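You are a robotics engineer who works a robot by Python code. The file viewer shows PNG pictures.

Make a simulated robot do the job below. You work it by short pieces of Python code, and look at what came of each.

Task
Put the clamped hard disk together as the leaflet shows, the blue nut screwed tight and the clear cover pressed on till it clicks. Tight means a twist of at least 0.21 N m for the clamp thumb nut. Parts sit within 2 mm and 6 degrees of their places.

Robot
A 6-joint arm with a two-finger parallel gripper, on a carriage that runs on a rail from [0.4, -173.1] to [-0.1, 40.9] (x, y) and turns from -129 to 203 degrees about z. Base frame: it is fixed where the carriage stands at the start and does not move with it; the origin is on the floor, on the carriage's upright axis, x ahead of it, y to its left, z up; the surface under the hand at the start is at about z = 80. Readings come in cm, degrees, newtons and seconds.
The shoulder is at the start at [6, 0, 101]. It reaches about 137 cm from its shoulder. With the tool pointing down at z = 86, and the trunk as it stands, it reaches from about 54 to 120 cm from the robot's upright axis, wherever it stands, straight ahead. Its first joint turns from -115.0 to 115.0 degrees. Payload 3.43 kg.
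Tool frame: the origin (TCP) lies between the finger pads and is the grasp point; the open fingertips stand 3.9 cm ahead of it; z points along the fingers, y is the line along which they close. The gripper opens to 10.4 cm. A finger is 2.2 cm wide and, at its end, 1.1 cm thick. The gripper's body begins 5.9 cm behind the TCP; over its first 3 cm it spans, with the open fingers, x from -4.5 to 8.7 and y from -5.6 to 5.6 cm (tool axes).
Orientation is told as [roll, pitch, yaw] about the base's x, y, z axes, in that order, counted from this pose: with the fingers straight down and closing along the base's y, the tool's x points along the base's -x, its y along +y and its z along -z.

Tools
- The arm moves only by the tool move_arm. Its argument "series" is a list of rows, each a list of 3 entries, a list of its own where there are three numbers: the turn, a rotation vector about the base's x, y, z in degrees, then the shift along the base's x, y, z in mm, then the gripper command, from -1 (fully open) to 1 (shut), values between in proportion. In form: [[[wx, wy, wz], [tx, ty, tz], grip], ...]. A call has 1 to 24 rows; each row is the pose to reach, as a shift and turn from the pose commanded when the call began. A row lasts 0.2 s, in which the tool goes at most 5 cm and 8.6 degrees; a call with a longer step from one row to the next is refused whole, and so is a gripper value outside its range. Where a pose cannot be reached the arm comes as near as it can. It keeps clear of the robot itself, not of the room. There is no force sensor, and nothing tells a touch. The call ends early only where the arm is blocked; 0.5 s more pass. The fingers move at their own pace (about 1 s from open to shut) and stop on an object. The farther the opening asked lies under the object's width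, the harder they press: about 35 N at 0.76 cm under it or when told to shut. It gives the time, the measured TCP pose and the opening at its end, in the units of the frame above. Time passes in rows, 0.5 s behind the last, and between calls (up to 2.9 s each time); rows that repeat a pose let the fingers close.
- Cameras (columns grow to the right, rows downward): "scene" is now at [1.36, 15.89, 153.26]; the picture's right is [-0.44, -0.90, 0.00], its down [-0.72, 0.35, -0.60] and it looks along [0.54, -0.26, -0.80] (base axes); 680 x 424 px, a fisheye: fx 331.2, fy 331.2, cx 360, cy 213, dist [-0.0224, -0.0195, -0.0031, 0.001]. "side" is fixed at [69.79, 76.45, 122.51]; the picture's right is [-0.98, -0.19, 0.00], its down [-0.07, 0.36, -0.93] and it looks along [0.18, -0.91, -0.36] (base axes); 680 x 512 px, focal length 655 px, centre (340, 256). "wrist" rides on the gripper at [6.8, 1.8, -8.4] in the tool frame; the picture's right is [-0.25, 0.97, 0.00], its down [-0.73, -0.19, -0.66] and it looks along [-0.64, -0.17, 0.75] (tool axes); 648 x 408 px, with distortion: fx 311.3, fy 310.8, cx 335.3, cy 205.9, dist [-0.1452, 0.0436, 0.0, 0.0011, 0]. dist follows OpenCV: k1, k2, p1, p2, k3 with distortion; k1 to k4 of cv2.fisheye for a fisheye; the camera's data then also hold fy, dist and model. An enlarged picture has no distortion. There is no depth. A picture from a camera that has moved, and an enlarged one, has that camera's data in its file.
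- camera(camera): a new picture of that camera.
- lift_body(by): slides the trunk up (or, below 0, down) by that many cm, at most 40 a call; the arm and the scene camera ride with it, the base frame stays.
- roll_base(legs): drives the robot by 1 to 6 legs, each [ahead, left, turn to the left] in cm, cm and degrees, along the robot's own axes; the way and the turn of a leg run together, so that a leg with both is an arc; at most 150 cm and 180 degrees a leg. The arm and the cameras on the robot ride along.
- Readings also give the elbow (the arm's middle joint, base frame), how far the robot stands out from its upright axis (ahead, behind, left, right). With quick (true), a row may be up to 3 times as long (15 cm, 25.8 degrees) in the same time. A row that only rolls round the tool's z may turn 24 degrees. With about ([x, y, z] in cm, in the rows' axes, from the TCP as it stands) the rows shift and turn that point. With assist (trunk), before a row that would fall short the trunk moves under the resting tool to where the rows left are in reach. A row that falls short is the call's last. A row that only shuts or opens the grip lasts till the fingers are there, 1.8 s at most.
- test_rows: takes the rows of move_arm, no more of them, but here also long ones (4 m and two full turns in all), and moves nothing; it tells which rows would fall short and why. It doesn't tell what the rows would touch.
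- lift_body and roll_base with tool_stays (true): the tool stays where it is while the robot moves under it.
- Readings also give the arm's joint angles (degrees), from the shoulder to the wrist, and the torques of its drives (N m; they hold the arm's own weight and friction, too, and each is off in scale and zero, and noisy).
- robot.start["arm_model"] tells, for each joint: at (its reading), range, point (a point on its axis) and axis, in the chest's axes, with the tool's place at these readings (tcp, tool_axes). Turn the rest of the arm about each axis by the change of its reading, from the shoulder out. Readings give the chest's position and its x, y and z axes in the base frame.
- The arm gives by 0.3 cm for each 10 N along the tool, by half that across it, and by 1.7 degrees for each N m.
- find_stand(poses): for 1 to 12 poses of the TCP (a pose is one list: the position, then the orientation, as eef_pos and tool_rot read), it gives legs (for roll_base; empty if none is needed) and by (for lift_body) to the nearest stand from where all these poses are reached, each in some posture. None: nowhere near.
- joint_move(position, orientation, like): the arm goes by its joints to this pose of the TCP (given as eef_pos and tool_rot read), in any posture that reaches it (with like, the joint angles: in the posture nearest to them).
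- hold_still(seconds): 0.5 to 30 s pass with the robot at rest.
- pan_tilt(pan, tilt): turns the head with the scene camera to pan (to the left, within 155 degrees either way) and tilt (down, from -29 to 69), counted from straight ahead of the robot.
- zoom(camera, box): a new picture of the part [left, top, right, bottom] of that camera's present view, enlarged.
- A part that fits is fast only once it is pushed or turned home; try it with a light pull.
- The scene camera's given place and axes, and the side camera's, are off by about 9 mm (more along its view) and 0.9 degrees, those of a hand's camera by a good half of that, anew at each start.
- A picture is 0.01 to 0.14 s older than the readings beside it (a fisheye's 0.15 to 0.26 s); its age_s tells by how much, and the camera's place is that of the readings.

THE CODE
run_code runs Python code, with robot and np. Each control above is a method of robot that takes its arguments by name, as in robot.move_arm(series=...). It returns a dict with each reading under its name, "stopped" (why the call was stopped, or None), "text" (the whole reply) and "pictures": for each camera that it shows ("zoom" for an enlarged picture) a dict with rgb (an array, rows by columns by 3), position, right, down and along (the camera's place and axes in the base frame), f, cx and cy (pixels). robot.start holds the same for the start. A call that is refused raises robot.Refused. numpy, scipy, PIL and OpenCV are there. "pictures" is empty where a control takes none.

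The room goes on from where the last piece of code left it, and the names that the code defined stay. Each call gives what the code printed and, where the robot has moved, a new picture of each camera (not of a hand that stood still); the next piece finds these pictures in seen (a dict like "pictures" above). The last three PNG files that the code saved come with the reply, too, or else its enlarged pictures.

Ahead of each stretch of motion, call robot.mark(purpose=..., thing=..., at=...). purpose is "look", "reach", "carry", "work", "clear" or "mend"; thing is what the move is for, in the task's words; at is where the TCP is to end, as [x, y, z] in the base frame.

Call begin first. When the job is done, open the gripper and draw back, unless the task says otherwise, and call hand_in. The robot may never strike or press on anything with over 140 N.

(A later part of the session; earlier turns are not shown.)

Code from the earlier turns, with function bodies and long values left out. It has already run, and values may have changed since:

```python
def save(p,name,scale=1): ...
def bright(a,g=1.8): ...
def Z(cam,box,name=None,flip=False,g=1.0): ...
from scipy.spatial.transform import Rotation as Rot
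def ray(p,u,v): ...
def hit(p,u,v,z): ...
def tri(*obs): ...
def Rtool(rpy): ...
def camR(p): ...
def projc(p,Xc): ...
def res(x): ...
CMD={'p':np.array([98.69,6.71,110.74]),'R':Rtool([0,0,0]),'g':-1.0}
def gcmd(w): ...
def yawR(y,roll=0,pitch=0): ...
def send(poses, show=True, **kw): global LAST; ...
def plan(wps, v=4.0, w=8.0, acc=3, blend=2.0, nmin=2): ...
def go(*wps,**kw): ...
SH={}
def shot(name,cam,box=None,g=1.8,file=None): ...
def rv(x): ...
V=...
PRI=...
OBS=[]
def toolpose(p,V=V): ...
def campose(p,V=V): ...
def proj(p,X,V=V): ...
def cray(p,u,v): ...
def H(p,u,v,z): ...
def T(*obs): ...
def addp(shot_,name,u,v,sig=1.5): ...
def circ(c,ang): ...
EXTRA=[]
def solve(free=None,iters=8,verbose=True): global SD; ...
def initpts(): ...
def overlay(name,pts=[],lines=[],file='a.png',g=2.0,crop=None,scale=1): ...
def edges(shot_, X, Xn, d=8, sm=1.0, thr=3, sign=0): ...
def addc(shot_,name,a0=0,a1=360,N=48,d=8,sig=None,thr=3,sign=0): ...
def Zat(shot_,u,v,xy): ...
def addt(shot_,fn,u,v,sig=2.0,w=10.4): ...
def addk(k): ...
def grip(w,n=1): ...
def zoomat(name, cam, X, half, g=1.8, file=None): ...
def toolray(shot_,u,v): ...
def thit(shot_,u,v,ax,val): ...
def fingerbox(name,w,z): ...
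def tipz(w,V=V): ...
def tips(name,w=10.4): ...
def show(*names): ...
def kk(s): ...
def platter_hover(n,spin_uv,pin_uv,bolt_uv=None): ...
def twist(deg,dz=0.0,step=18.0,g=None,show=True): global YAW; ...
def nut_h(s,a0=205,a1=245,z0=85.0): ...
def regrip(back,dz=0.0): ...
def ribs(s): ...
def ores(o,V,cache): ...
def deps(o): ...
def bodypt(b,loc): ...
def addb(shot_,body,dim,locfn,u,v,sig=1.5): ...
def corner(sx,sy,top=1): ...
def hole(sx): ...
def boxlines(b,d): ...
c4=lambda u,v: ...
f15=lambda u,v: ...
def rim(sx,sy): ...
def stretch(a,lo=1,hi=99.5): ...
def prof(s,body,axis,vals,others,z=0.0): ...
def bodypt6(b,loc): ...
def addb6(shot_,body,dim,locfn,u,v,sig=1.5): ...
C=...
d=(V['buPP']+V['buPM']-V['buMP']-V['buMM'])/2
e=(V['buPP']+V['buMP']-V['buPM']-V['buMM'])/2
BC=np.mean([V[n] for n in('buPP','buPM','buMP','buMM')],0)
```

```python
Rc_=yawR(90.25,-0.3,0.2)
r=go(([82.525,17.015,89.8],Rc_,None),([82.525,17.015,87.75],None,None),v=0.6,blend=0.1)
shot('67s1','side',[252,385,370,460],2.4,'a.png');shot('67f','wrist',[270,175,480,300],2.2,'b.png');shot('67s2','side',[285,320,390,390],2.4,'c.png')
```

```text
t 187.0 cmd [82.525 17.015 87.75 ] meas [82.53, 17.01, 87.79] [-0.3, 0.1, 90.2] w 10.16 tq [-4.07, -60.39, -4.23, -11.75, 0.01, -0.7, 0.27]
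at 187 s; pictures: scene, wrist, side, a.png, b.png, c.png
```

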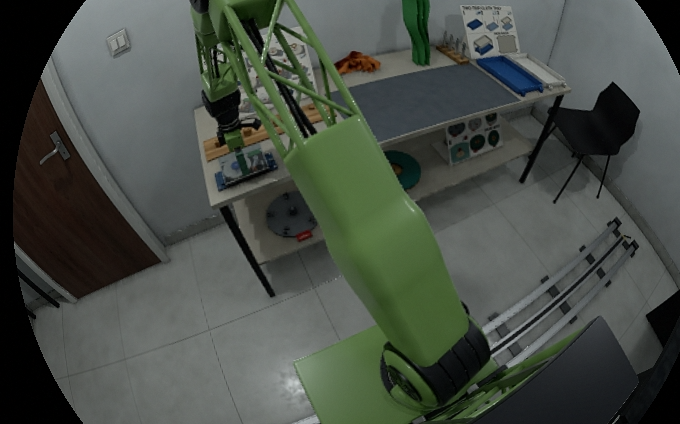

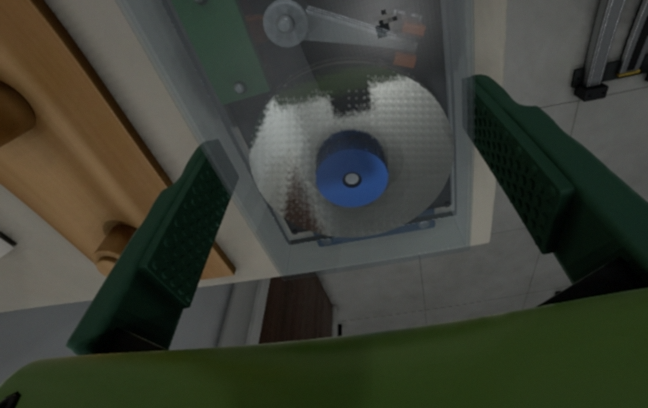

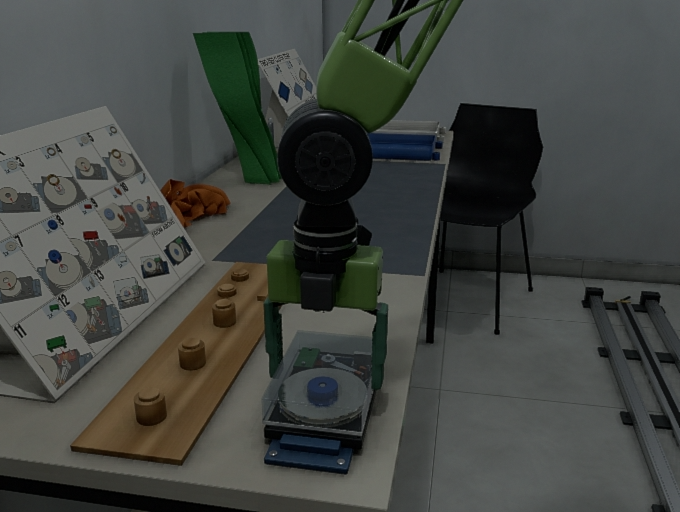

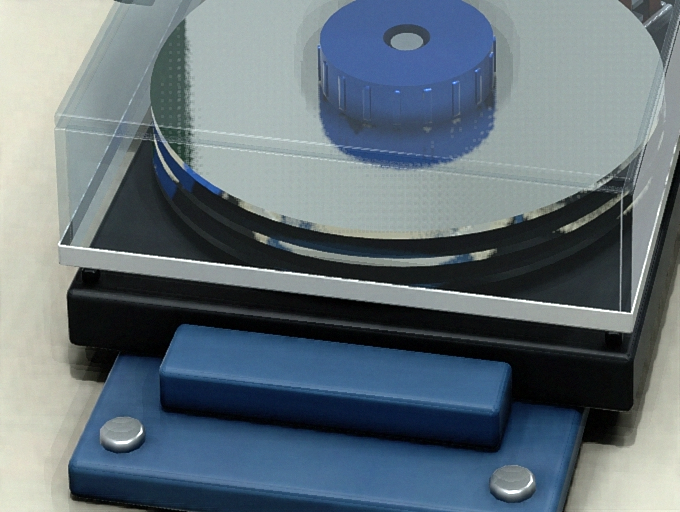

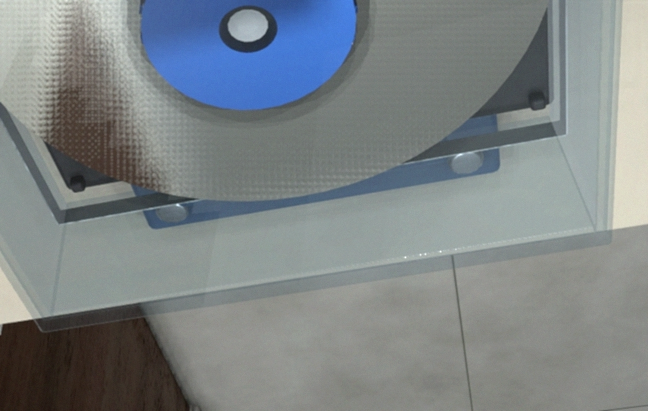

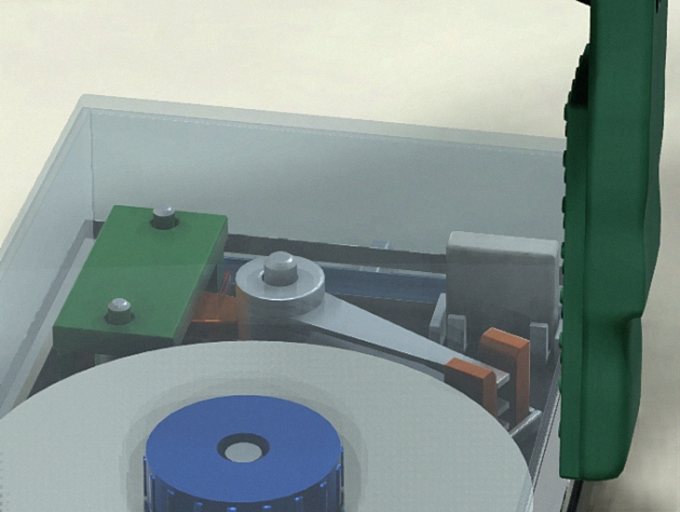

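```python
V['cov67']=np.array([82.52,17.03,85.5,90.15,0,0])
C={'67s1':[(corner(1,-1,0),(59,263)),(corner(1,1,0),(633,333)),(rim(1,-1),(58,244)),(rim(1,1),(633,313)),(corner(1,-1),(54,114)),(corner(1,1),(634,178))],
'67s2':[(corner(-1,-1),(81,93))],
'67f':[(corner(1,-1),(44,333)),(corner(1,1),(613,242)),(rim(1,-1),(57,224)),(rim(1,1),(567,133))]}
for s_,L in C.items():
    for fn,uv in L: addb6(s_,'cov67','covD',fn,*uv,1.5)
for s_,d in {'67f':dict(boltPP=(172,213),boltPM=(467,162),buPM=(538,103),buPP=(78,185),spin=(248,25)),'67s1':dict(spin=(407,41),boltPP=(122,430),boltPM=(513,478))}.items():
    for n,uv in d.items(): addp(s_,n,*uv,1.5)
shot('67p','wrist',[220,0,420,110])
addp('67p','pivot',*proj('67p',proj.__globals__['H'](shot('67w','wrist'),286,23,84.18))[0],2.5)
solve(verbose=False);show(kk('67f'),'cov67','covD','base')
BC=np.mean([V[n] for n in('buPP','buPM','buMP','buMM')],0);print(BC)
print('bottom centre',bodypt6(V['cov67'],[0,0,-V['covD'][2]]))
print(bodypt6(V['cov67'],[[7.3,-5.08,-3.06],[7.3,5.08,-3.06],[-7.3,-5.08,-3.06],[-7.3,5.08,-3.06]]))
```

```text
k98 [-0.06   0.003  0.111  0.074  0.006  0.042] [0.126 0.121 0.113 0.021 0.023 0.032]
cov67 [82.579 16.957 85.591 90.354 -0.408 -0.04 ] [0.019 0.026 0.029 0.112 0.134 0.155]
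covD [14.567 10.155  3.076  0.404] [0.023 0.012 0.016 0.016]
base [82.515 17.04  81.985 90.163] [0.017 0.02  0.031 0.101]
[82.528 17.027 82.264]
bottom centre [[82.6   16.959 82.516]]
[[87.635 24.29  82.573]
 [77.475 24.228 82.5  ]
 [87.725  9.691 82.562]
 [77.566  9.628 82.49 ]]
at 187 s; pictures: 465_zoom.png
```

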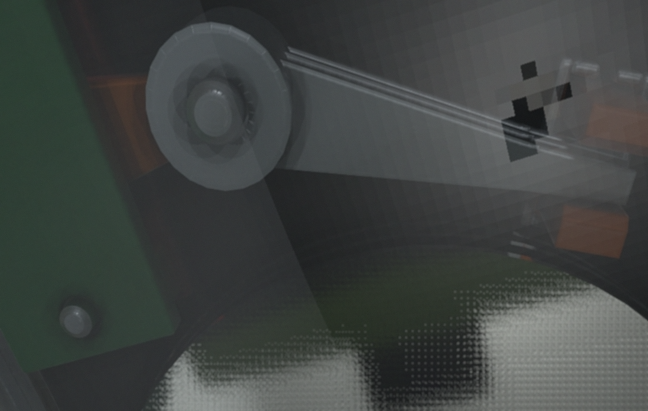

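```python
OBS[:]=[o for o in OBS if not(o['shot']=='67p')]
addp('67p','pivot',215,110,1.5);addp('67p','pin1',75,321,1.5)
def inhand(V,body,s):
    b=V[body];R=Rot.from_euler('xyz',[b[4],b[5],b[3]],degrees=True).as_matrix();Rt,pt=toolpose(SH[s],V)
    return Rt.T@R,Rt.T@(b[:3]-pt)
def same(V):
    Ra,ta=inhand(V,'cov66','66f');Rb,tb=inhand(V,'cov67','67f')
    return np.r_[Rot.from_matrix(Ra@Rb.T).as_rotvec(degrees=True)/0.02,(ta-tb)/0.005]
EXTRA.append((same,['cov66','cov67',kk('66f'),kk('67f')]))
def flat(V):
    Ra,ta=inhand(V,'cov67','67f'); return np.r_[Ra[1,0]/np.radians(0.1),Ra[1,2]/np.radians(0.15),ta[1]/0.02]
EXTRA.append((flat,['cov67',kk('67f')]))
addt('67s2',(-1,1),560,476,2,10.16);addt('66s2',(-1,1),564,462,2,10.16)
solve(verbose=False);show(kk('66f'),kk('67f'),'cov66','cov67','covD','base')
BC=np.mean([V[n] for n in('buPP','buPM','buMP','buMM')],0);print(BC,inhand(V,'cov67','67f')[1])
print('bottom centre',bodypt6(V['cov67'],[0,0,-V['covD'][2]]))
print(bodypt6(V['cov67'],[[7.3,-5.08,-3.06],[7.3,5.08,-3.06],[-7.3,-5.08,-3.06],[-7.3,5.08,-3.06]]))
for o in OBS:
    if o['name']=='cov67': print(o['shot'],(ores(o,V,{})*o['sig']).round(1),end=';')
```

```text
k97 [ 0.08  -0.115 -0.096  0.025  0.039 -0.023] [0.108 0.099 0.087 0.018 0.021 0.024]
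k98 [-0.06   0.008  0.02   0.056 -0.     0.062] [0.106 0.104 0.083 0.016 0.017 0.022]
cov66 [82.531 17.039 87.762 90.079 -0.19  -0.36 ] [0.016 0.024 0.026 0.083 0.107 0.108]
cov67 [82.574 16.971 85.597 90.297 -0.365 -0.021] [0.016 0.023 0.027 0.088 0.112 0.129]
covD [14.569 10.156  3.076  0.404] [0.022 0.012 0.016 0.016]
base [82.517 17.04  81.983 90.156] [0.017 0.02  0.031 0.101]
[82.529 17.027 82.263] [0.034 0.018 2.215]
bottom centre [[82.594 16.972 82.521]]
[[87.636 24.298 82.572]
 [77.476 24.245 82.507]
 [87.711  9.698 82.567]
 [77.552  9.646 82.502]]
67s1 [1.3 0.1];67s1 [-1.4 -0.5];67s1 [ 1.4 -0.1];67s1 [-1.  -0.1];67s1 [-1.   0.3];67s1 [0.4 2.8];67s2 [-0.1  0.3];67f [-2.4  0. ];67f [0.8 0.4];67f [1.6 0.3];67f [-0.6  0.3];
at 187 s; pictures: none, as the robot has not moved
```

```python
Rc_=yawR(90.15,-0.3,0.42)
r=go(([82.485,17.068,87.65],Rc_,None),([82.485,17.068,87.05],None,None),v=0.25,blend=0.06)
shot('68s1','side',[252,385,370,460],2.4,'a.png');shot('68f','wrist',[270,175,480,300],2.2,'b.png');shot('68s2','side',[285,320,390,390],2.4,'c.png')
```

```text
t 188.0 cmd [82.485 17.068 87.05 ] meas [82.41, 17.15, 87.33] [-0.2, -0.1, 90.2] w 10.16 tq [-3.42, -55.81, -3.85, -8.6, 0.01, -0.88, 0.17]
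at 188 s; pictures: scene, wrist, side, a.png, b.png, c.png
```

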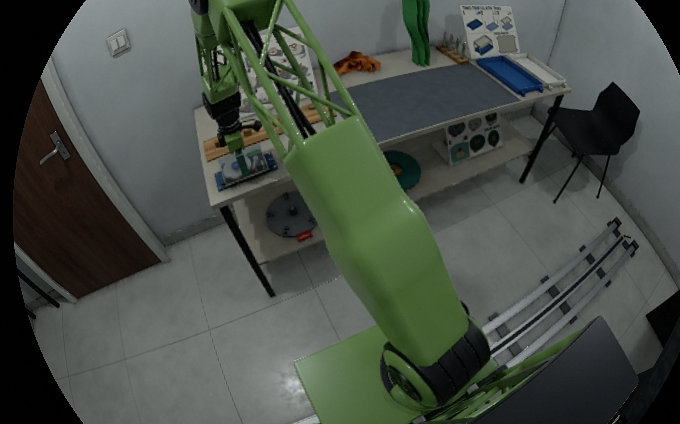

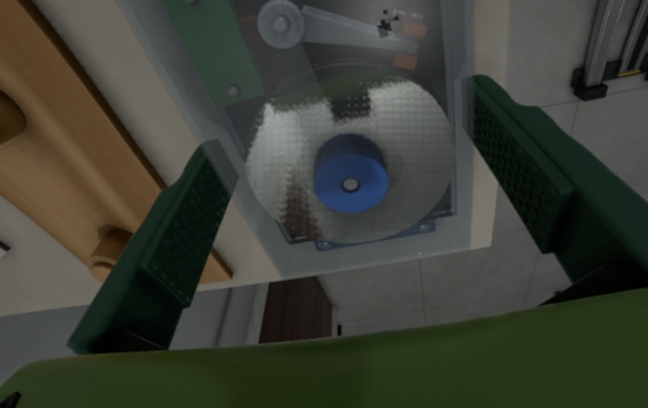

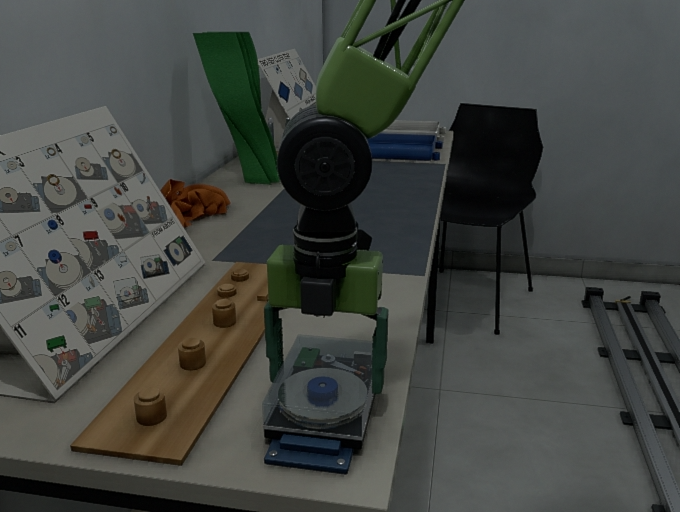

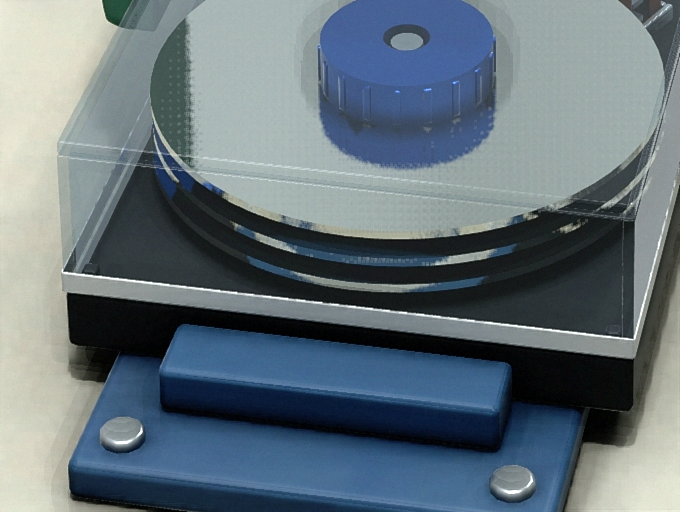

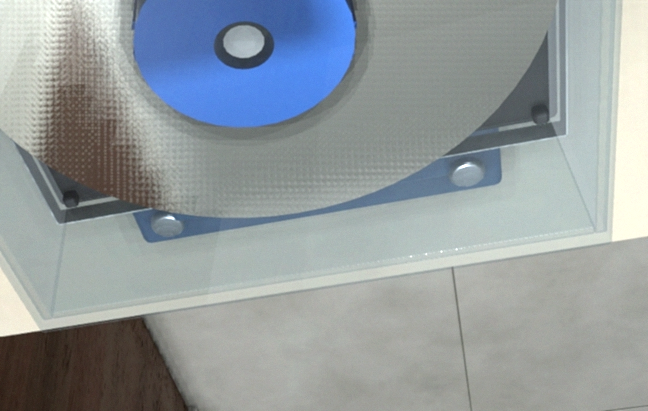

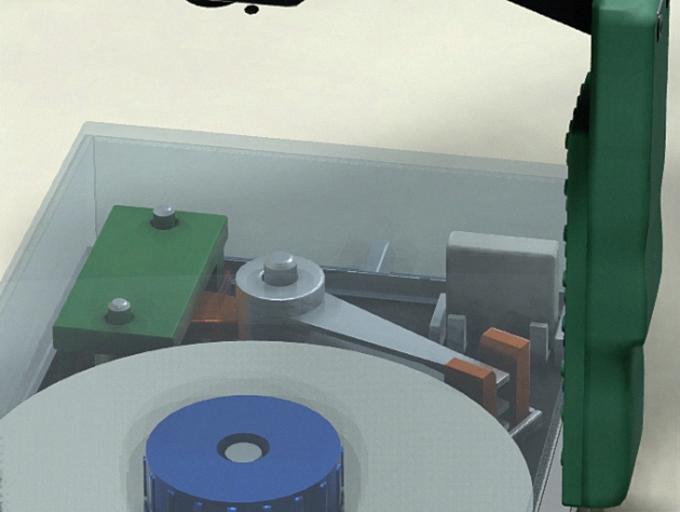

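```python
robot.mark(purpose='work',thing='clear cover',at=[82.49,17.07,87.2])
c=CMD['p'].copy()
ps=plan([([c[0],c[1],86.35],None,None)],v=0.25)
r=send(ps+[ps[-1]])
shot('69s1','side',[252,385,370,460],2.4,'a.png');shot('69f','wrist',[270,175,480,300],2.2,'b.png');shot('69s2','side',[285,320,390,390],2.4,'c.png')
```

```text
t 189.3 cmd [82.485 17.068 86.35 ] meas [82.41, 17.16, 87.33] [-0.2, 0.0, 90.2] w 10.16 tq [-6.14, -42.68, -3.96, -5.91, 0.12, -0.88, 0.33]
at 189 s; pictures: scene, wrist, side, a.png, b.png, c.png
```

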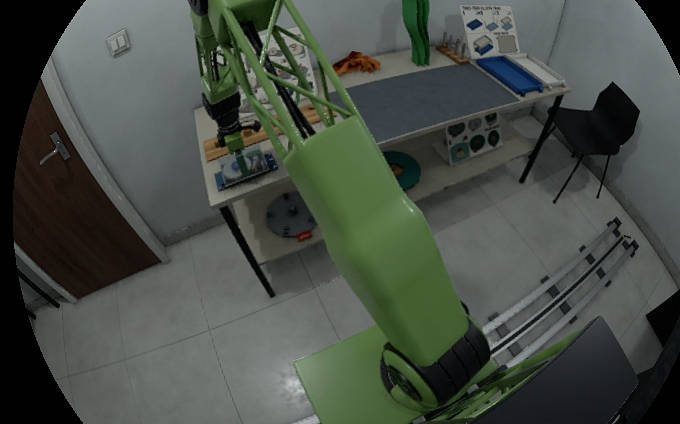

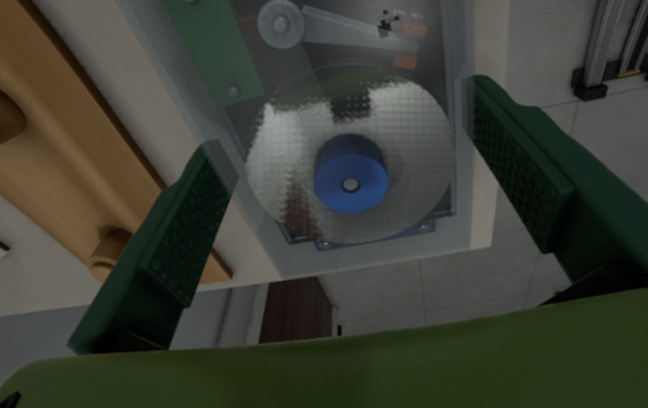

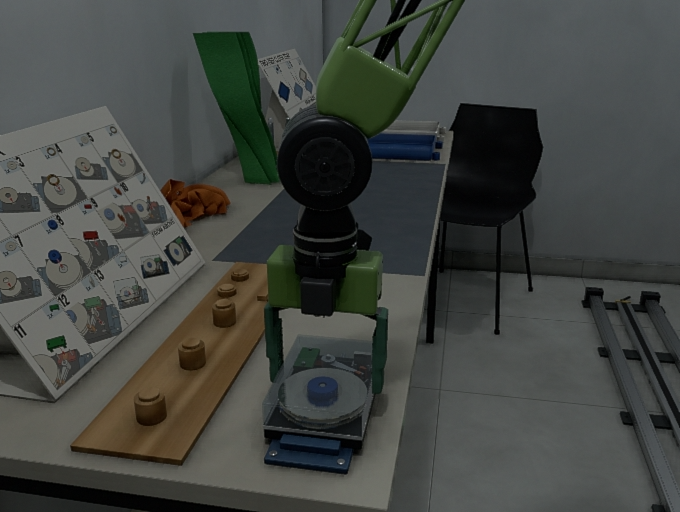

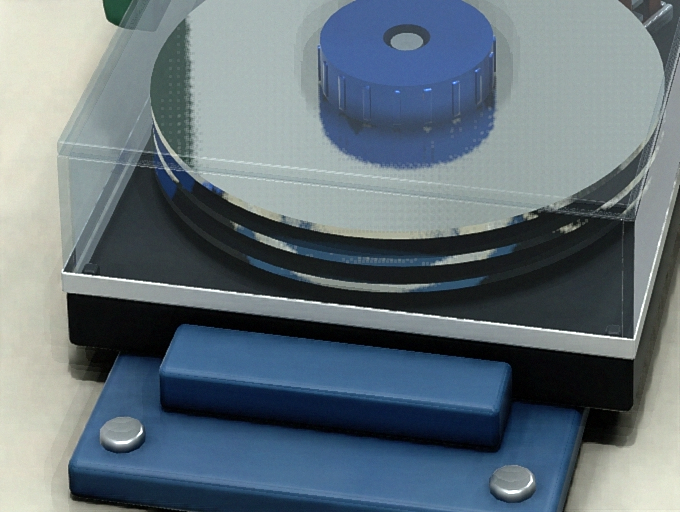

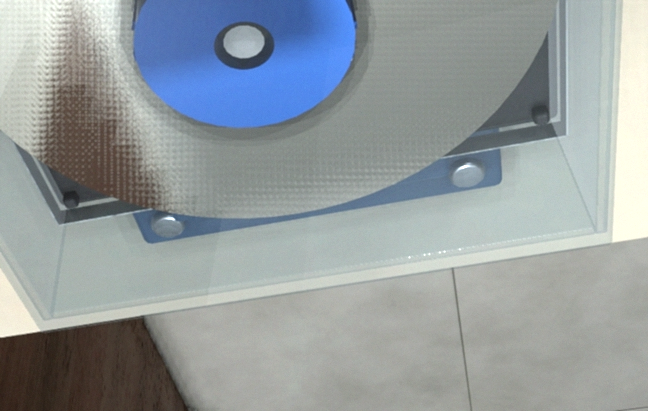

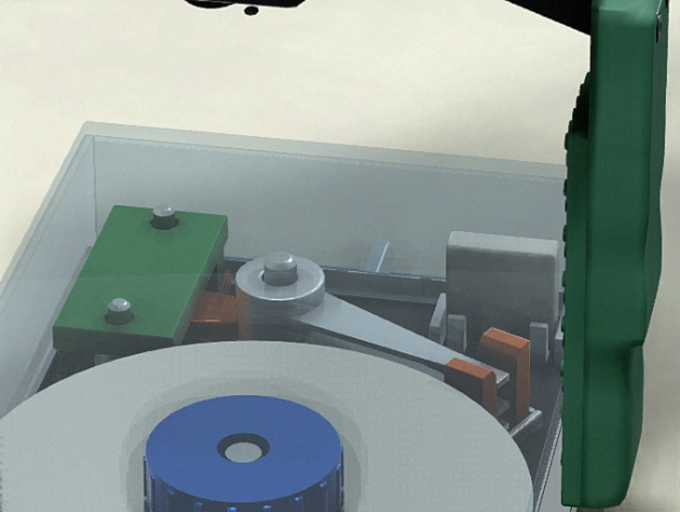

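```python
c=CMD['p'].copy()
r=go(([c[0],c[1],87.55],None,None),v=0.35)
shot('70s1','side',[252,385,370,460],2.4,'a.png');shot('70f','wrist',[270,175,480,300],2.2,'b.png');shot('70s2','side',[285,320,390,390],2.4,'c.png')
```

```text
t 190.7 cmd [82.485 17.068 87.55 ] meas [82.41, 17.16, 87.33] [-0.2, 0.0, 90.2] w 10.16 tq [-6.01, -66.33, -4.44, -14.12, 0.01, -0.8, 0.27]
at 191 s; pictures: scene, wrist, side, a.png, b.png, c.png
```

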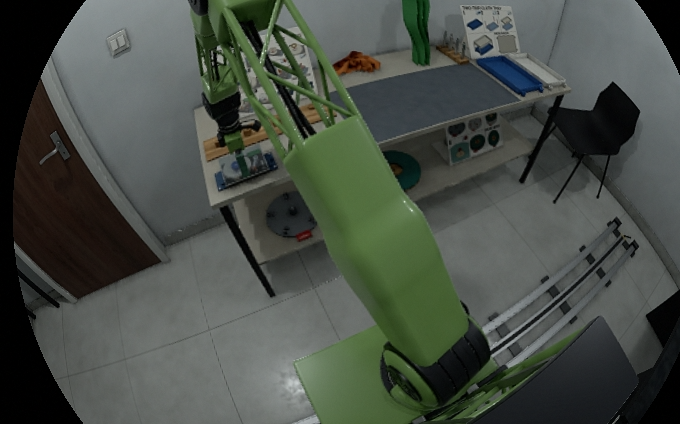

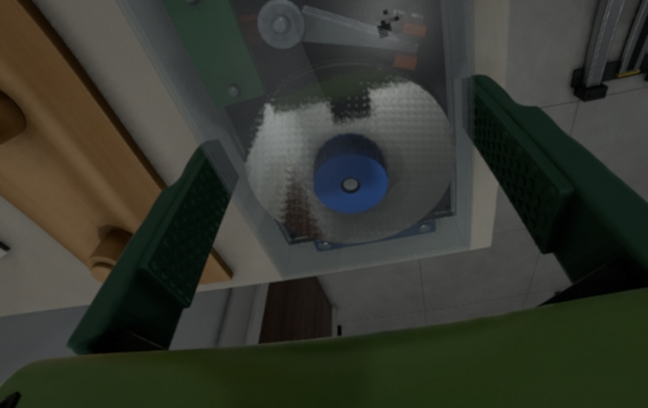

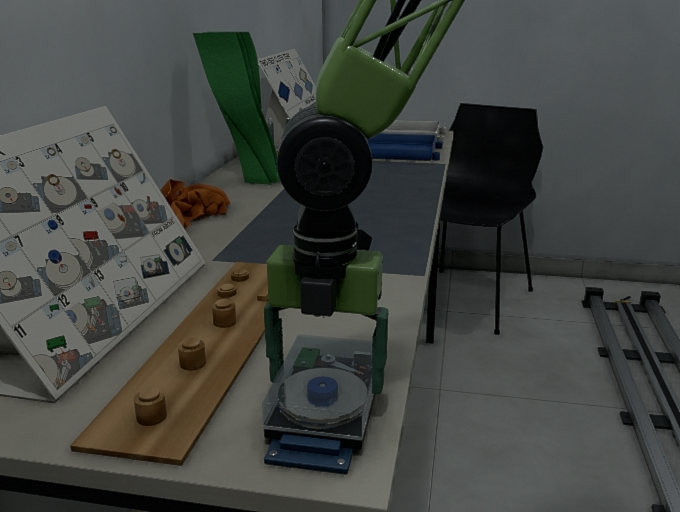

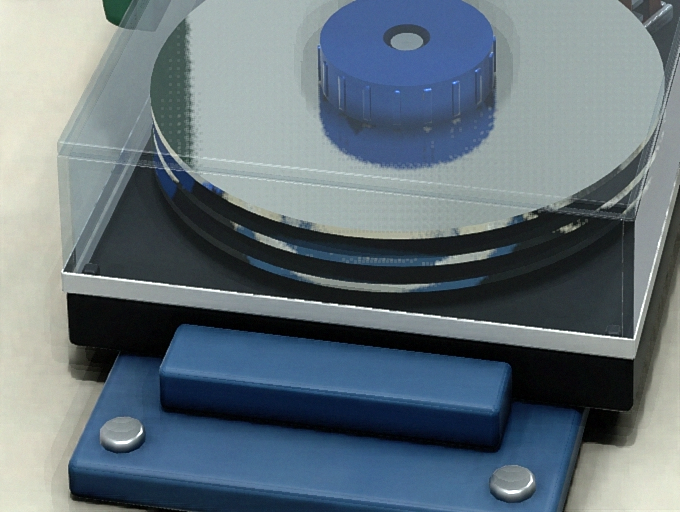

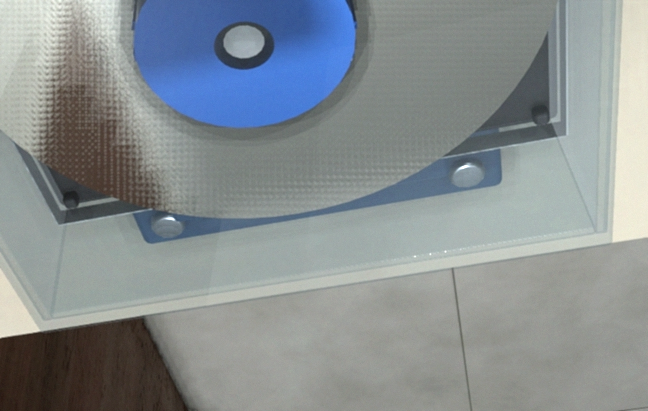

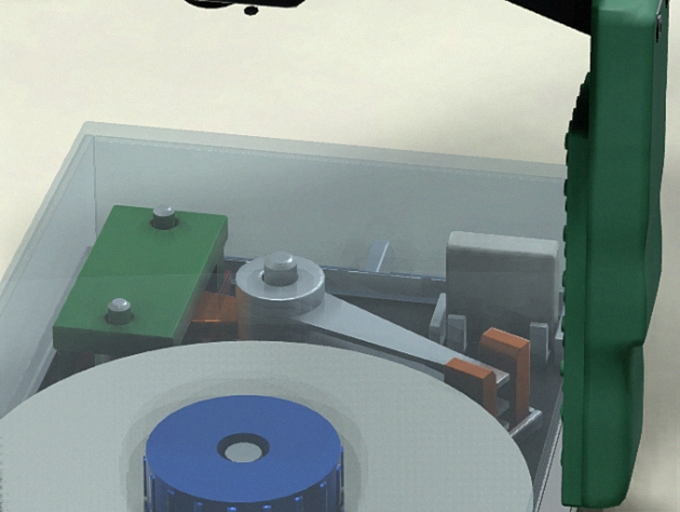

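```python
robot.mark(purpose='clear',thing='clear cover',at=[82.5,12.0,101.0])
c=CMD['p'].copy()
R_=yawR(90.15,-0.15,0.1)
ps=[(np.array([82.51,17.06,87.28]),R_,CMD['g']),(np.array([82.51,17.06,87.28]),R_,-1.0),(np.array([82.51,17.06,87.28]),R_,-1.0)]
r=send(ps)
if r['gripper_width']>10.3:
    r=go(([82.51,17.06,92.0],None,None),([82.5,12.0,101.0],None,None),v=3.0,blend=1.2)
shot('71w','wrist',[240,0,460,140],2.2,'a.png');shot('71sd','side',[250,325,400,475],2.3,'b.png');shot('71sc','scene',[210,140,285,200],2,'c.png')
```

```text
t 191.4 cmd [82.51 17.06 87.28] meas [82.42, 17.19, 87.37] [-0.2, 0.0, 90.2] w 10.42 tq [-3.71, -59.03, -4.09, -11.28, 0.05, -0.78, 0.24]
t 193.3 cmd [ 82.5  12.  101. ] meas [82.42, 12.05, 101.01] [-0.2, -0.1, 90.2] w 10.42 tq [-4.09, -52.77, -3.83, -14.36, -0.01, -0.8, 0.28]
at 193 s; pictures: scene, wrist, side, a.png, b.png, c.png
```

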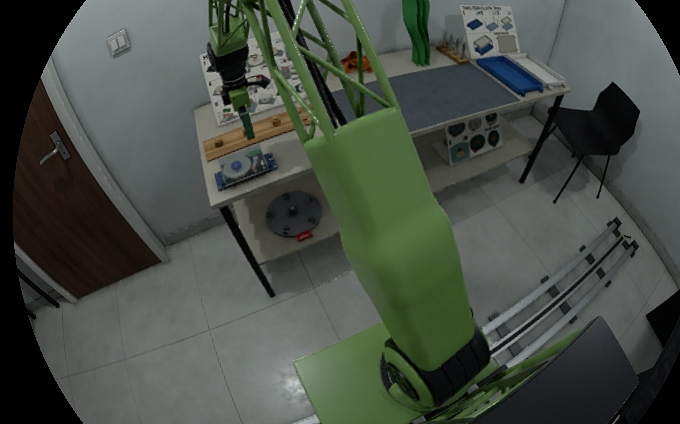

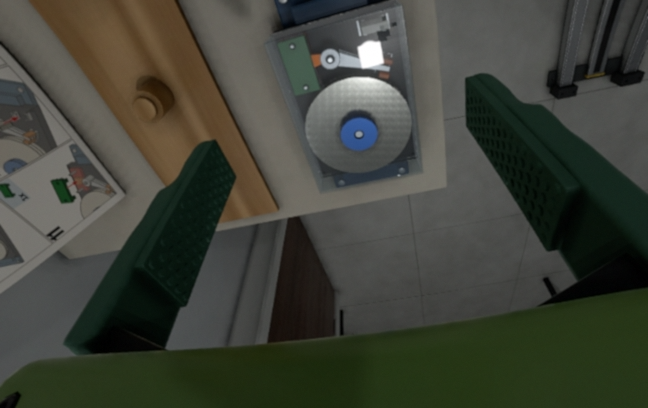

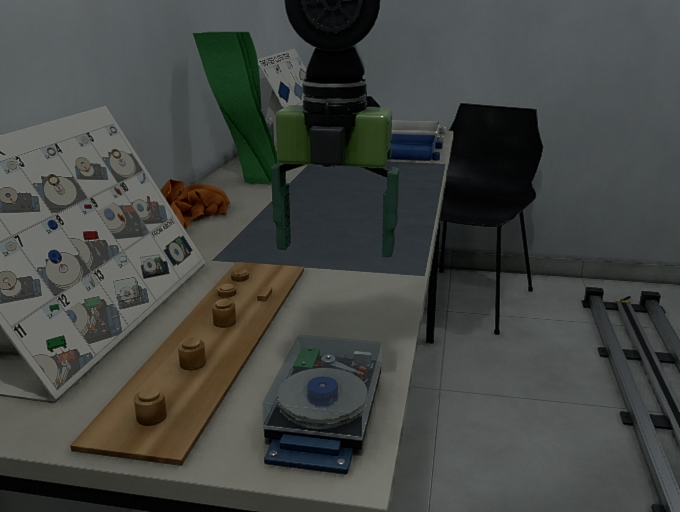

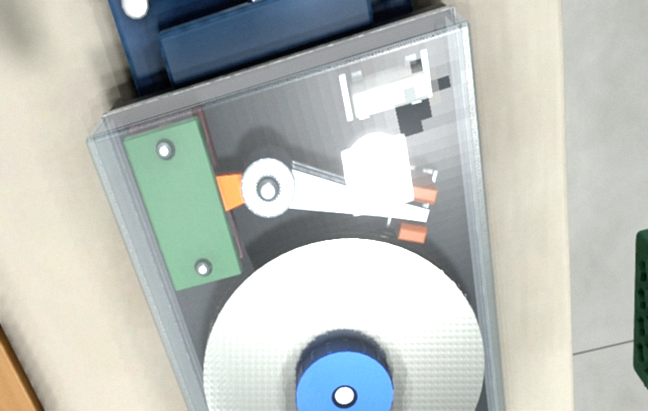

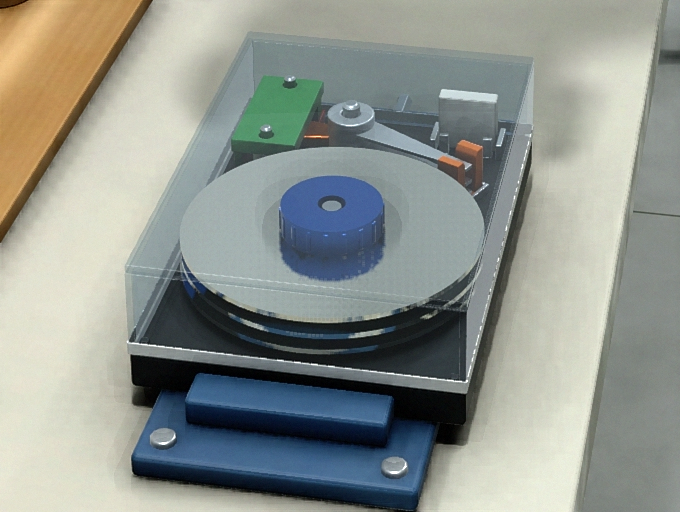

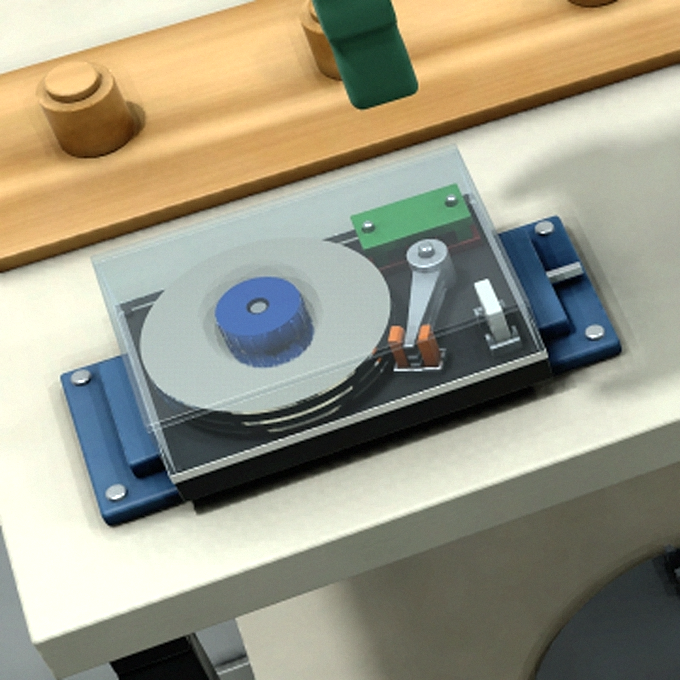

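Request:
hand_in()

```text
Handed in.
```

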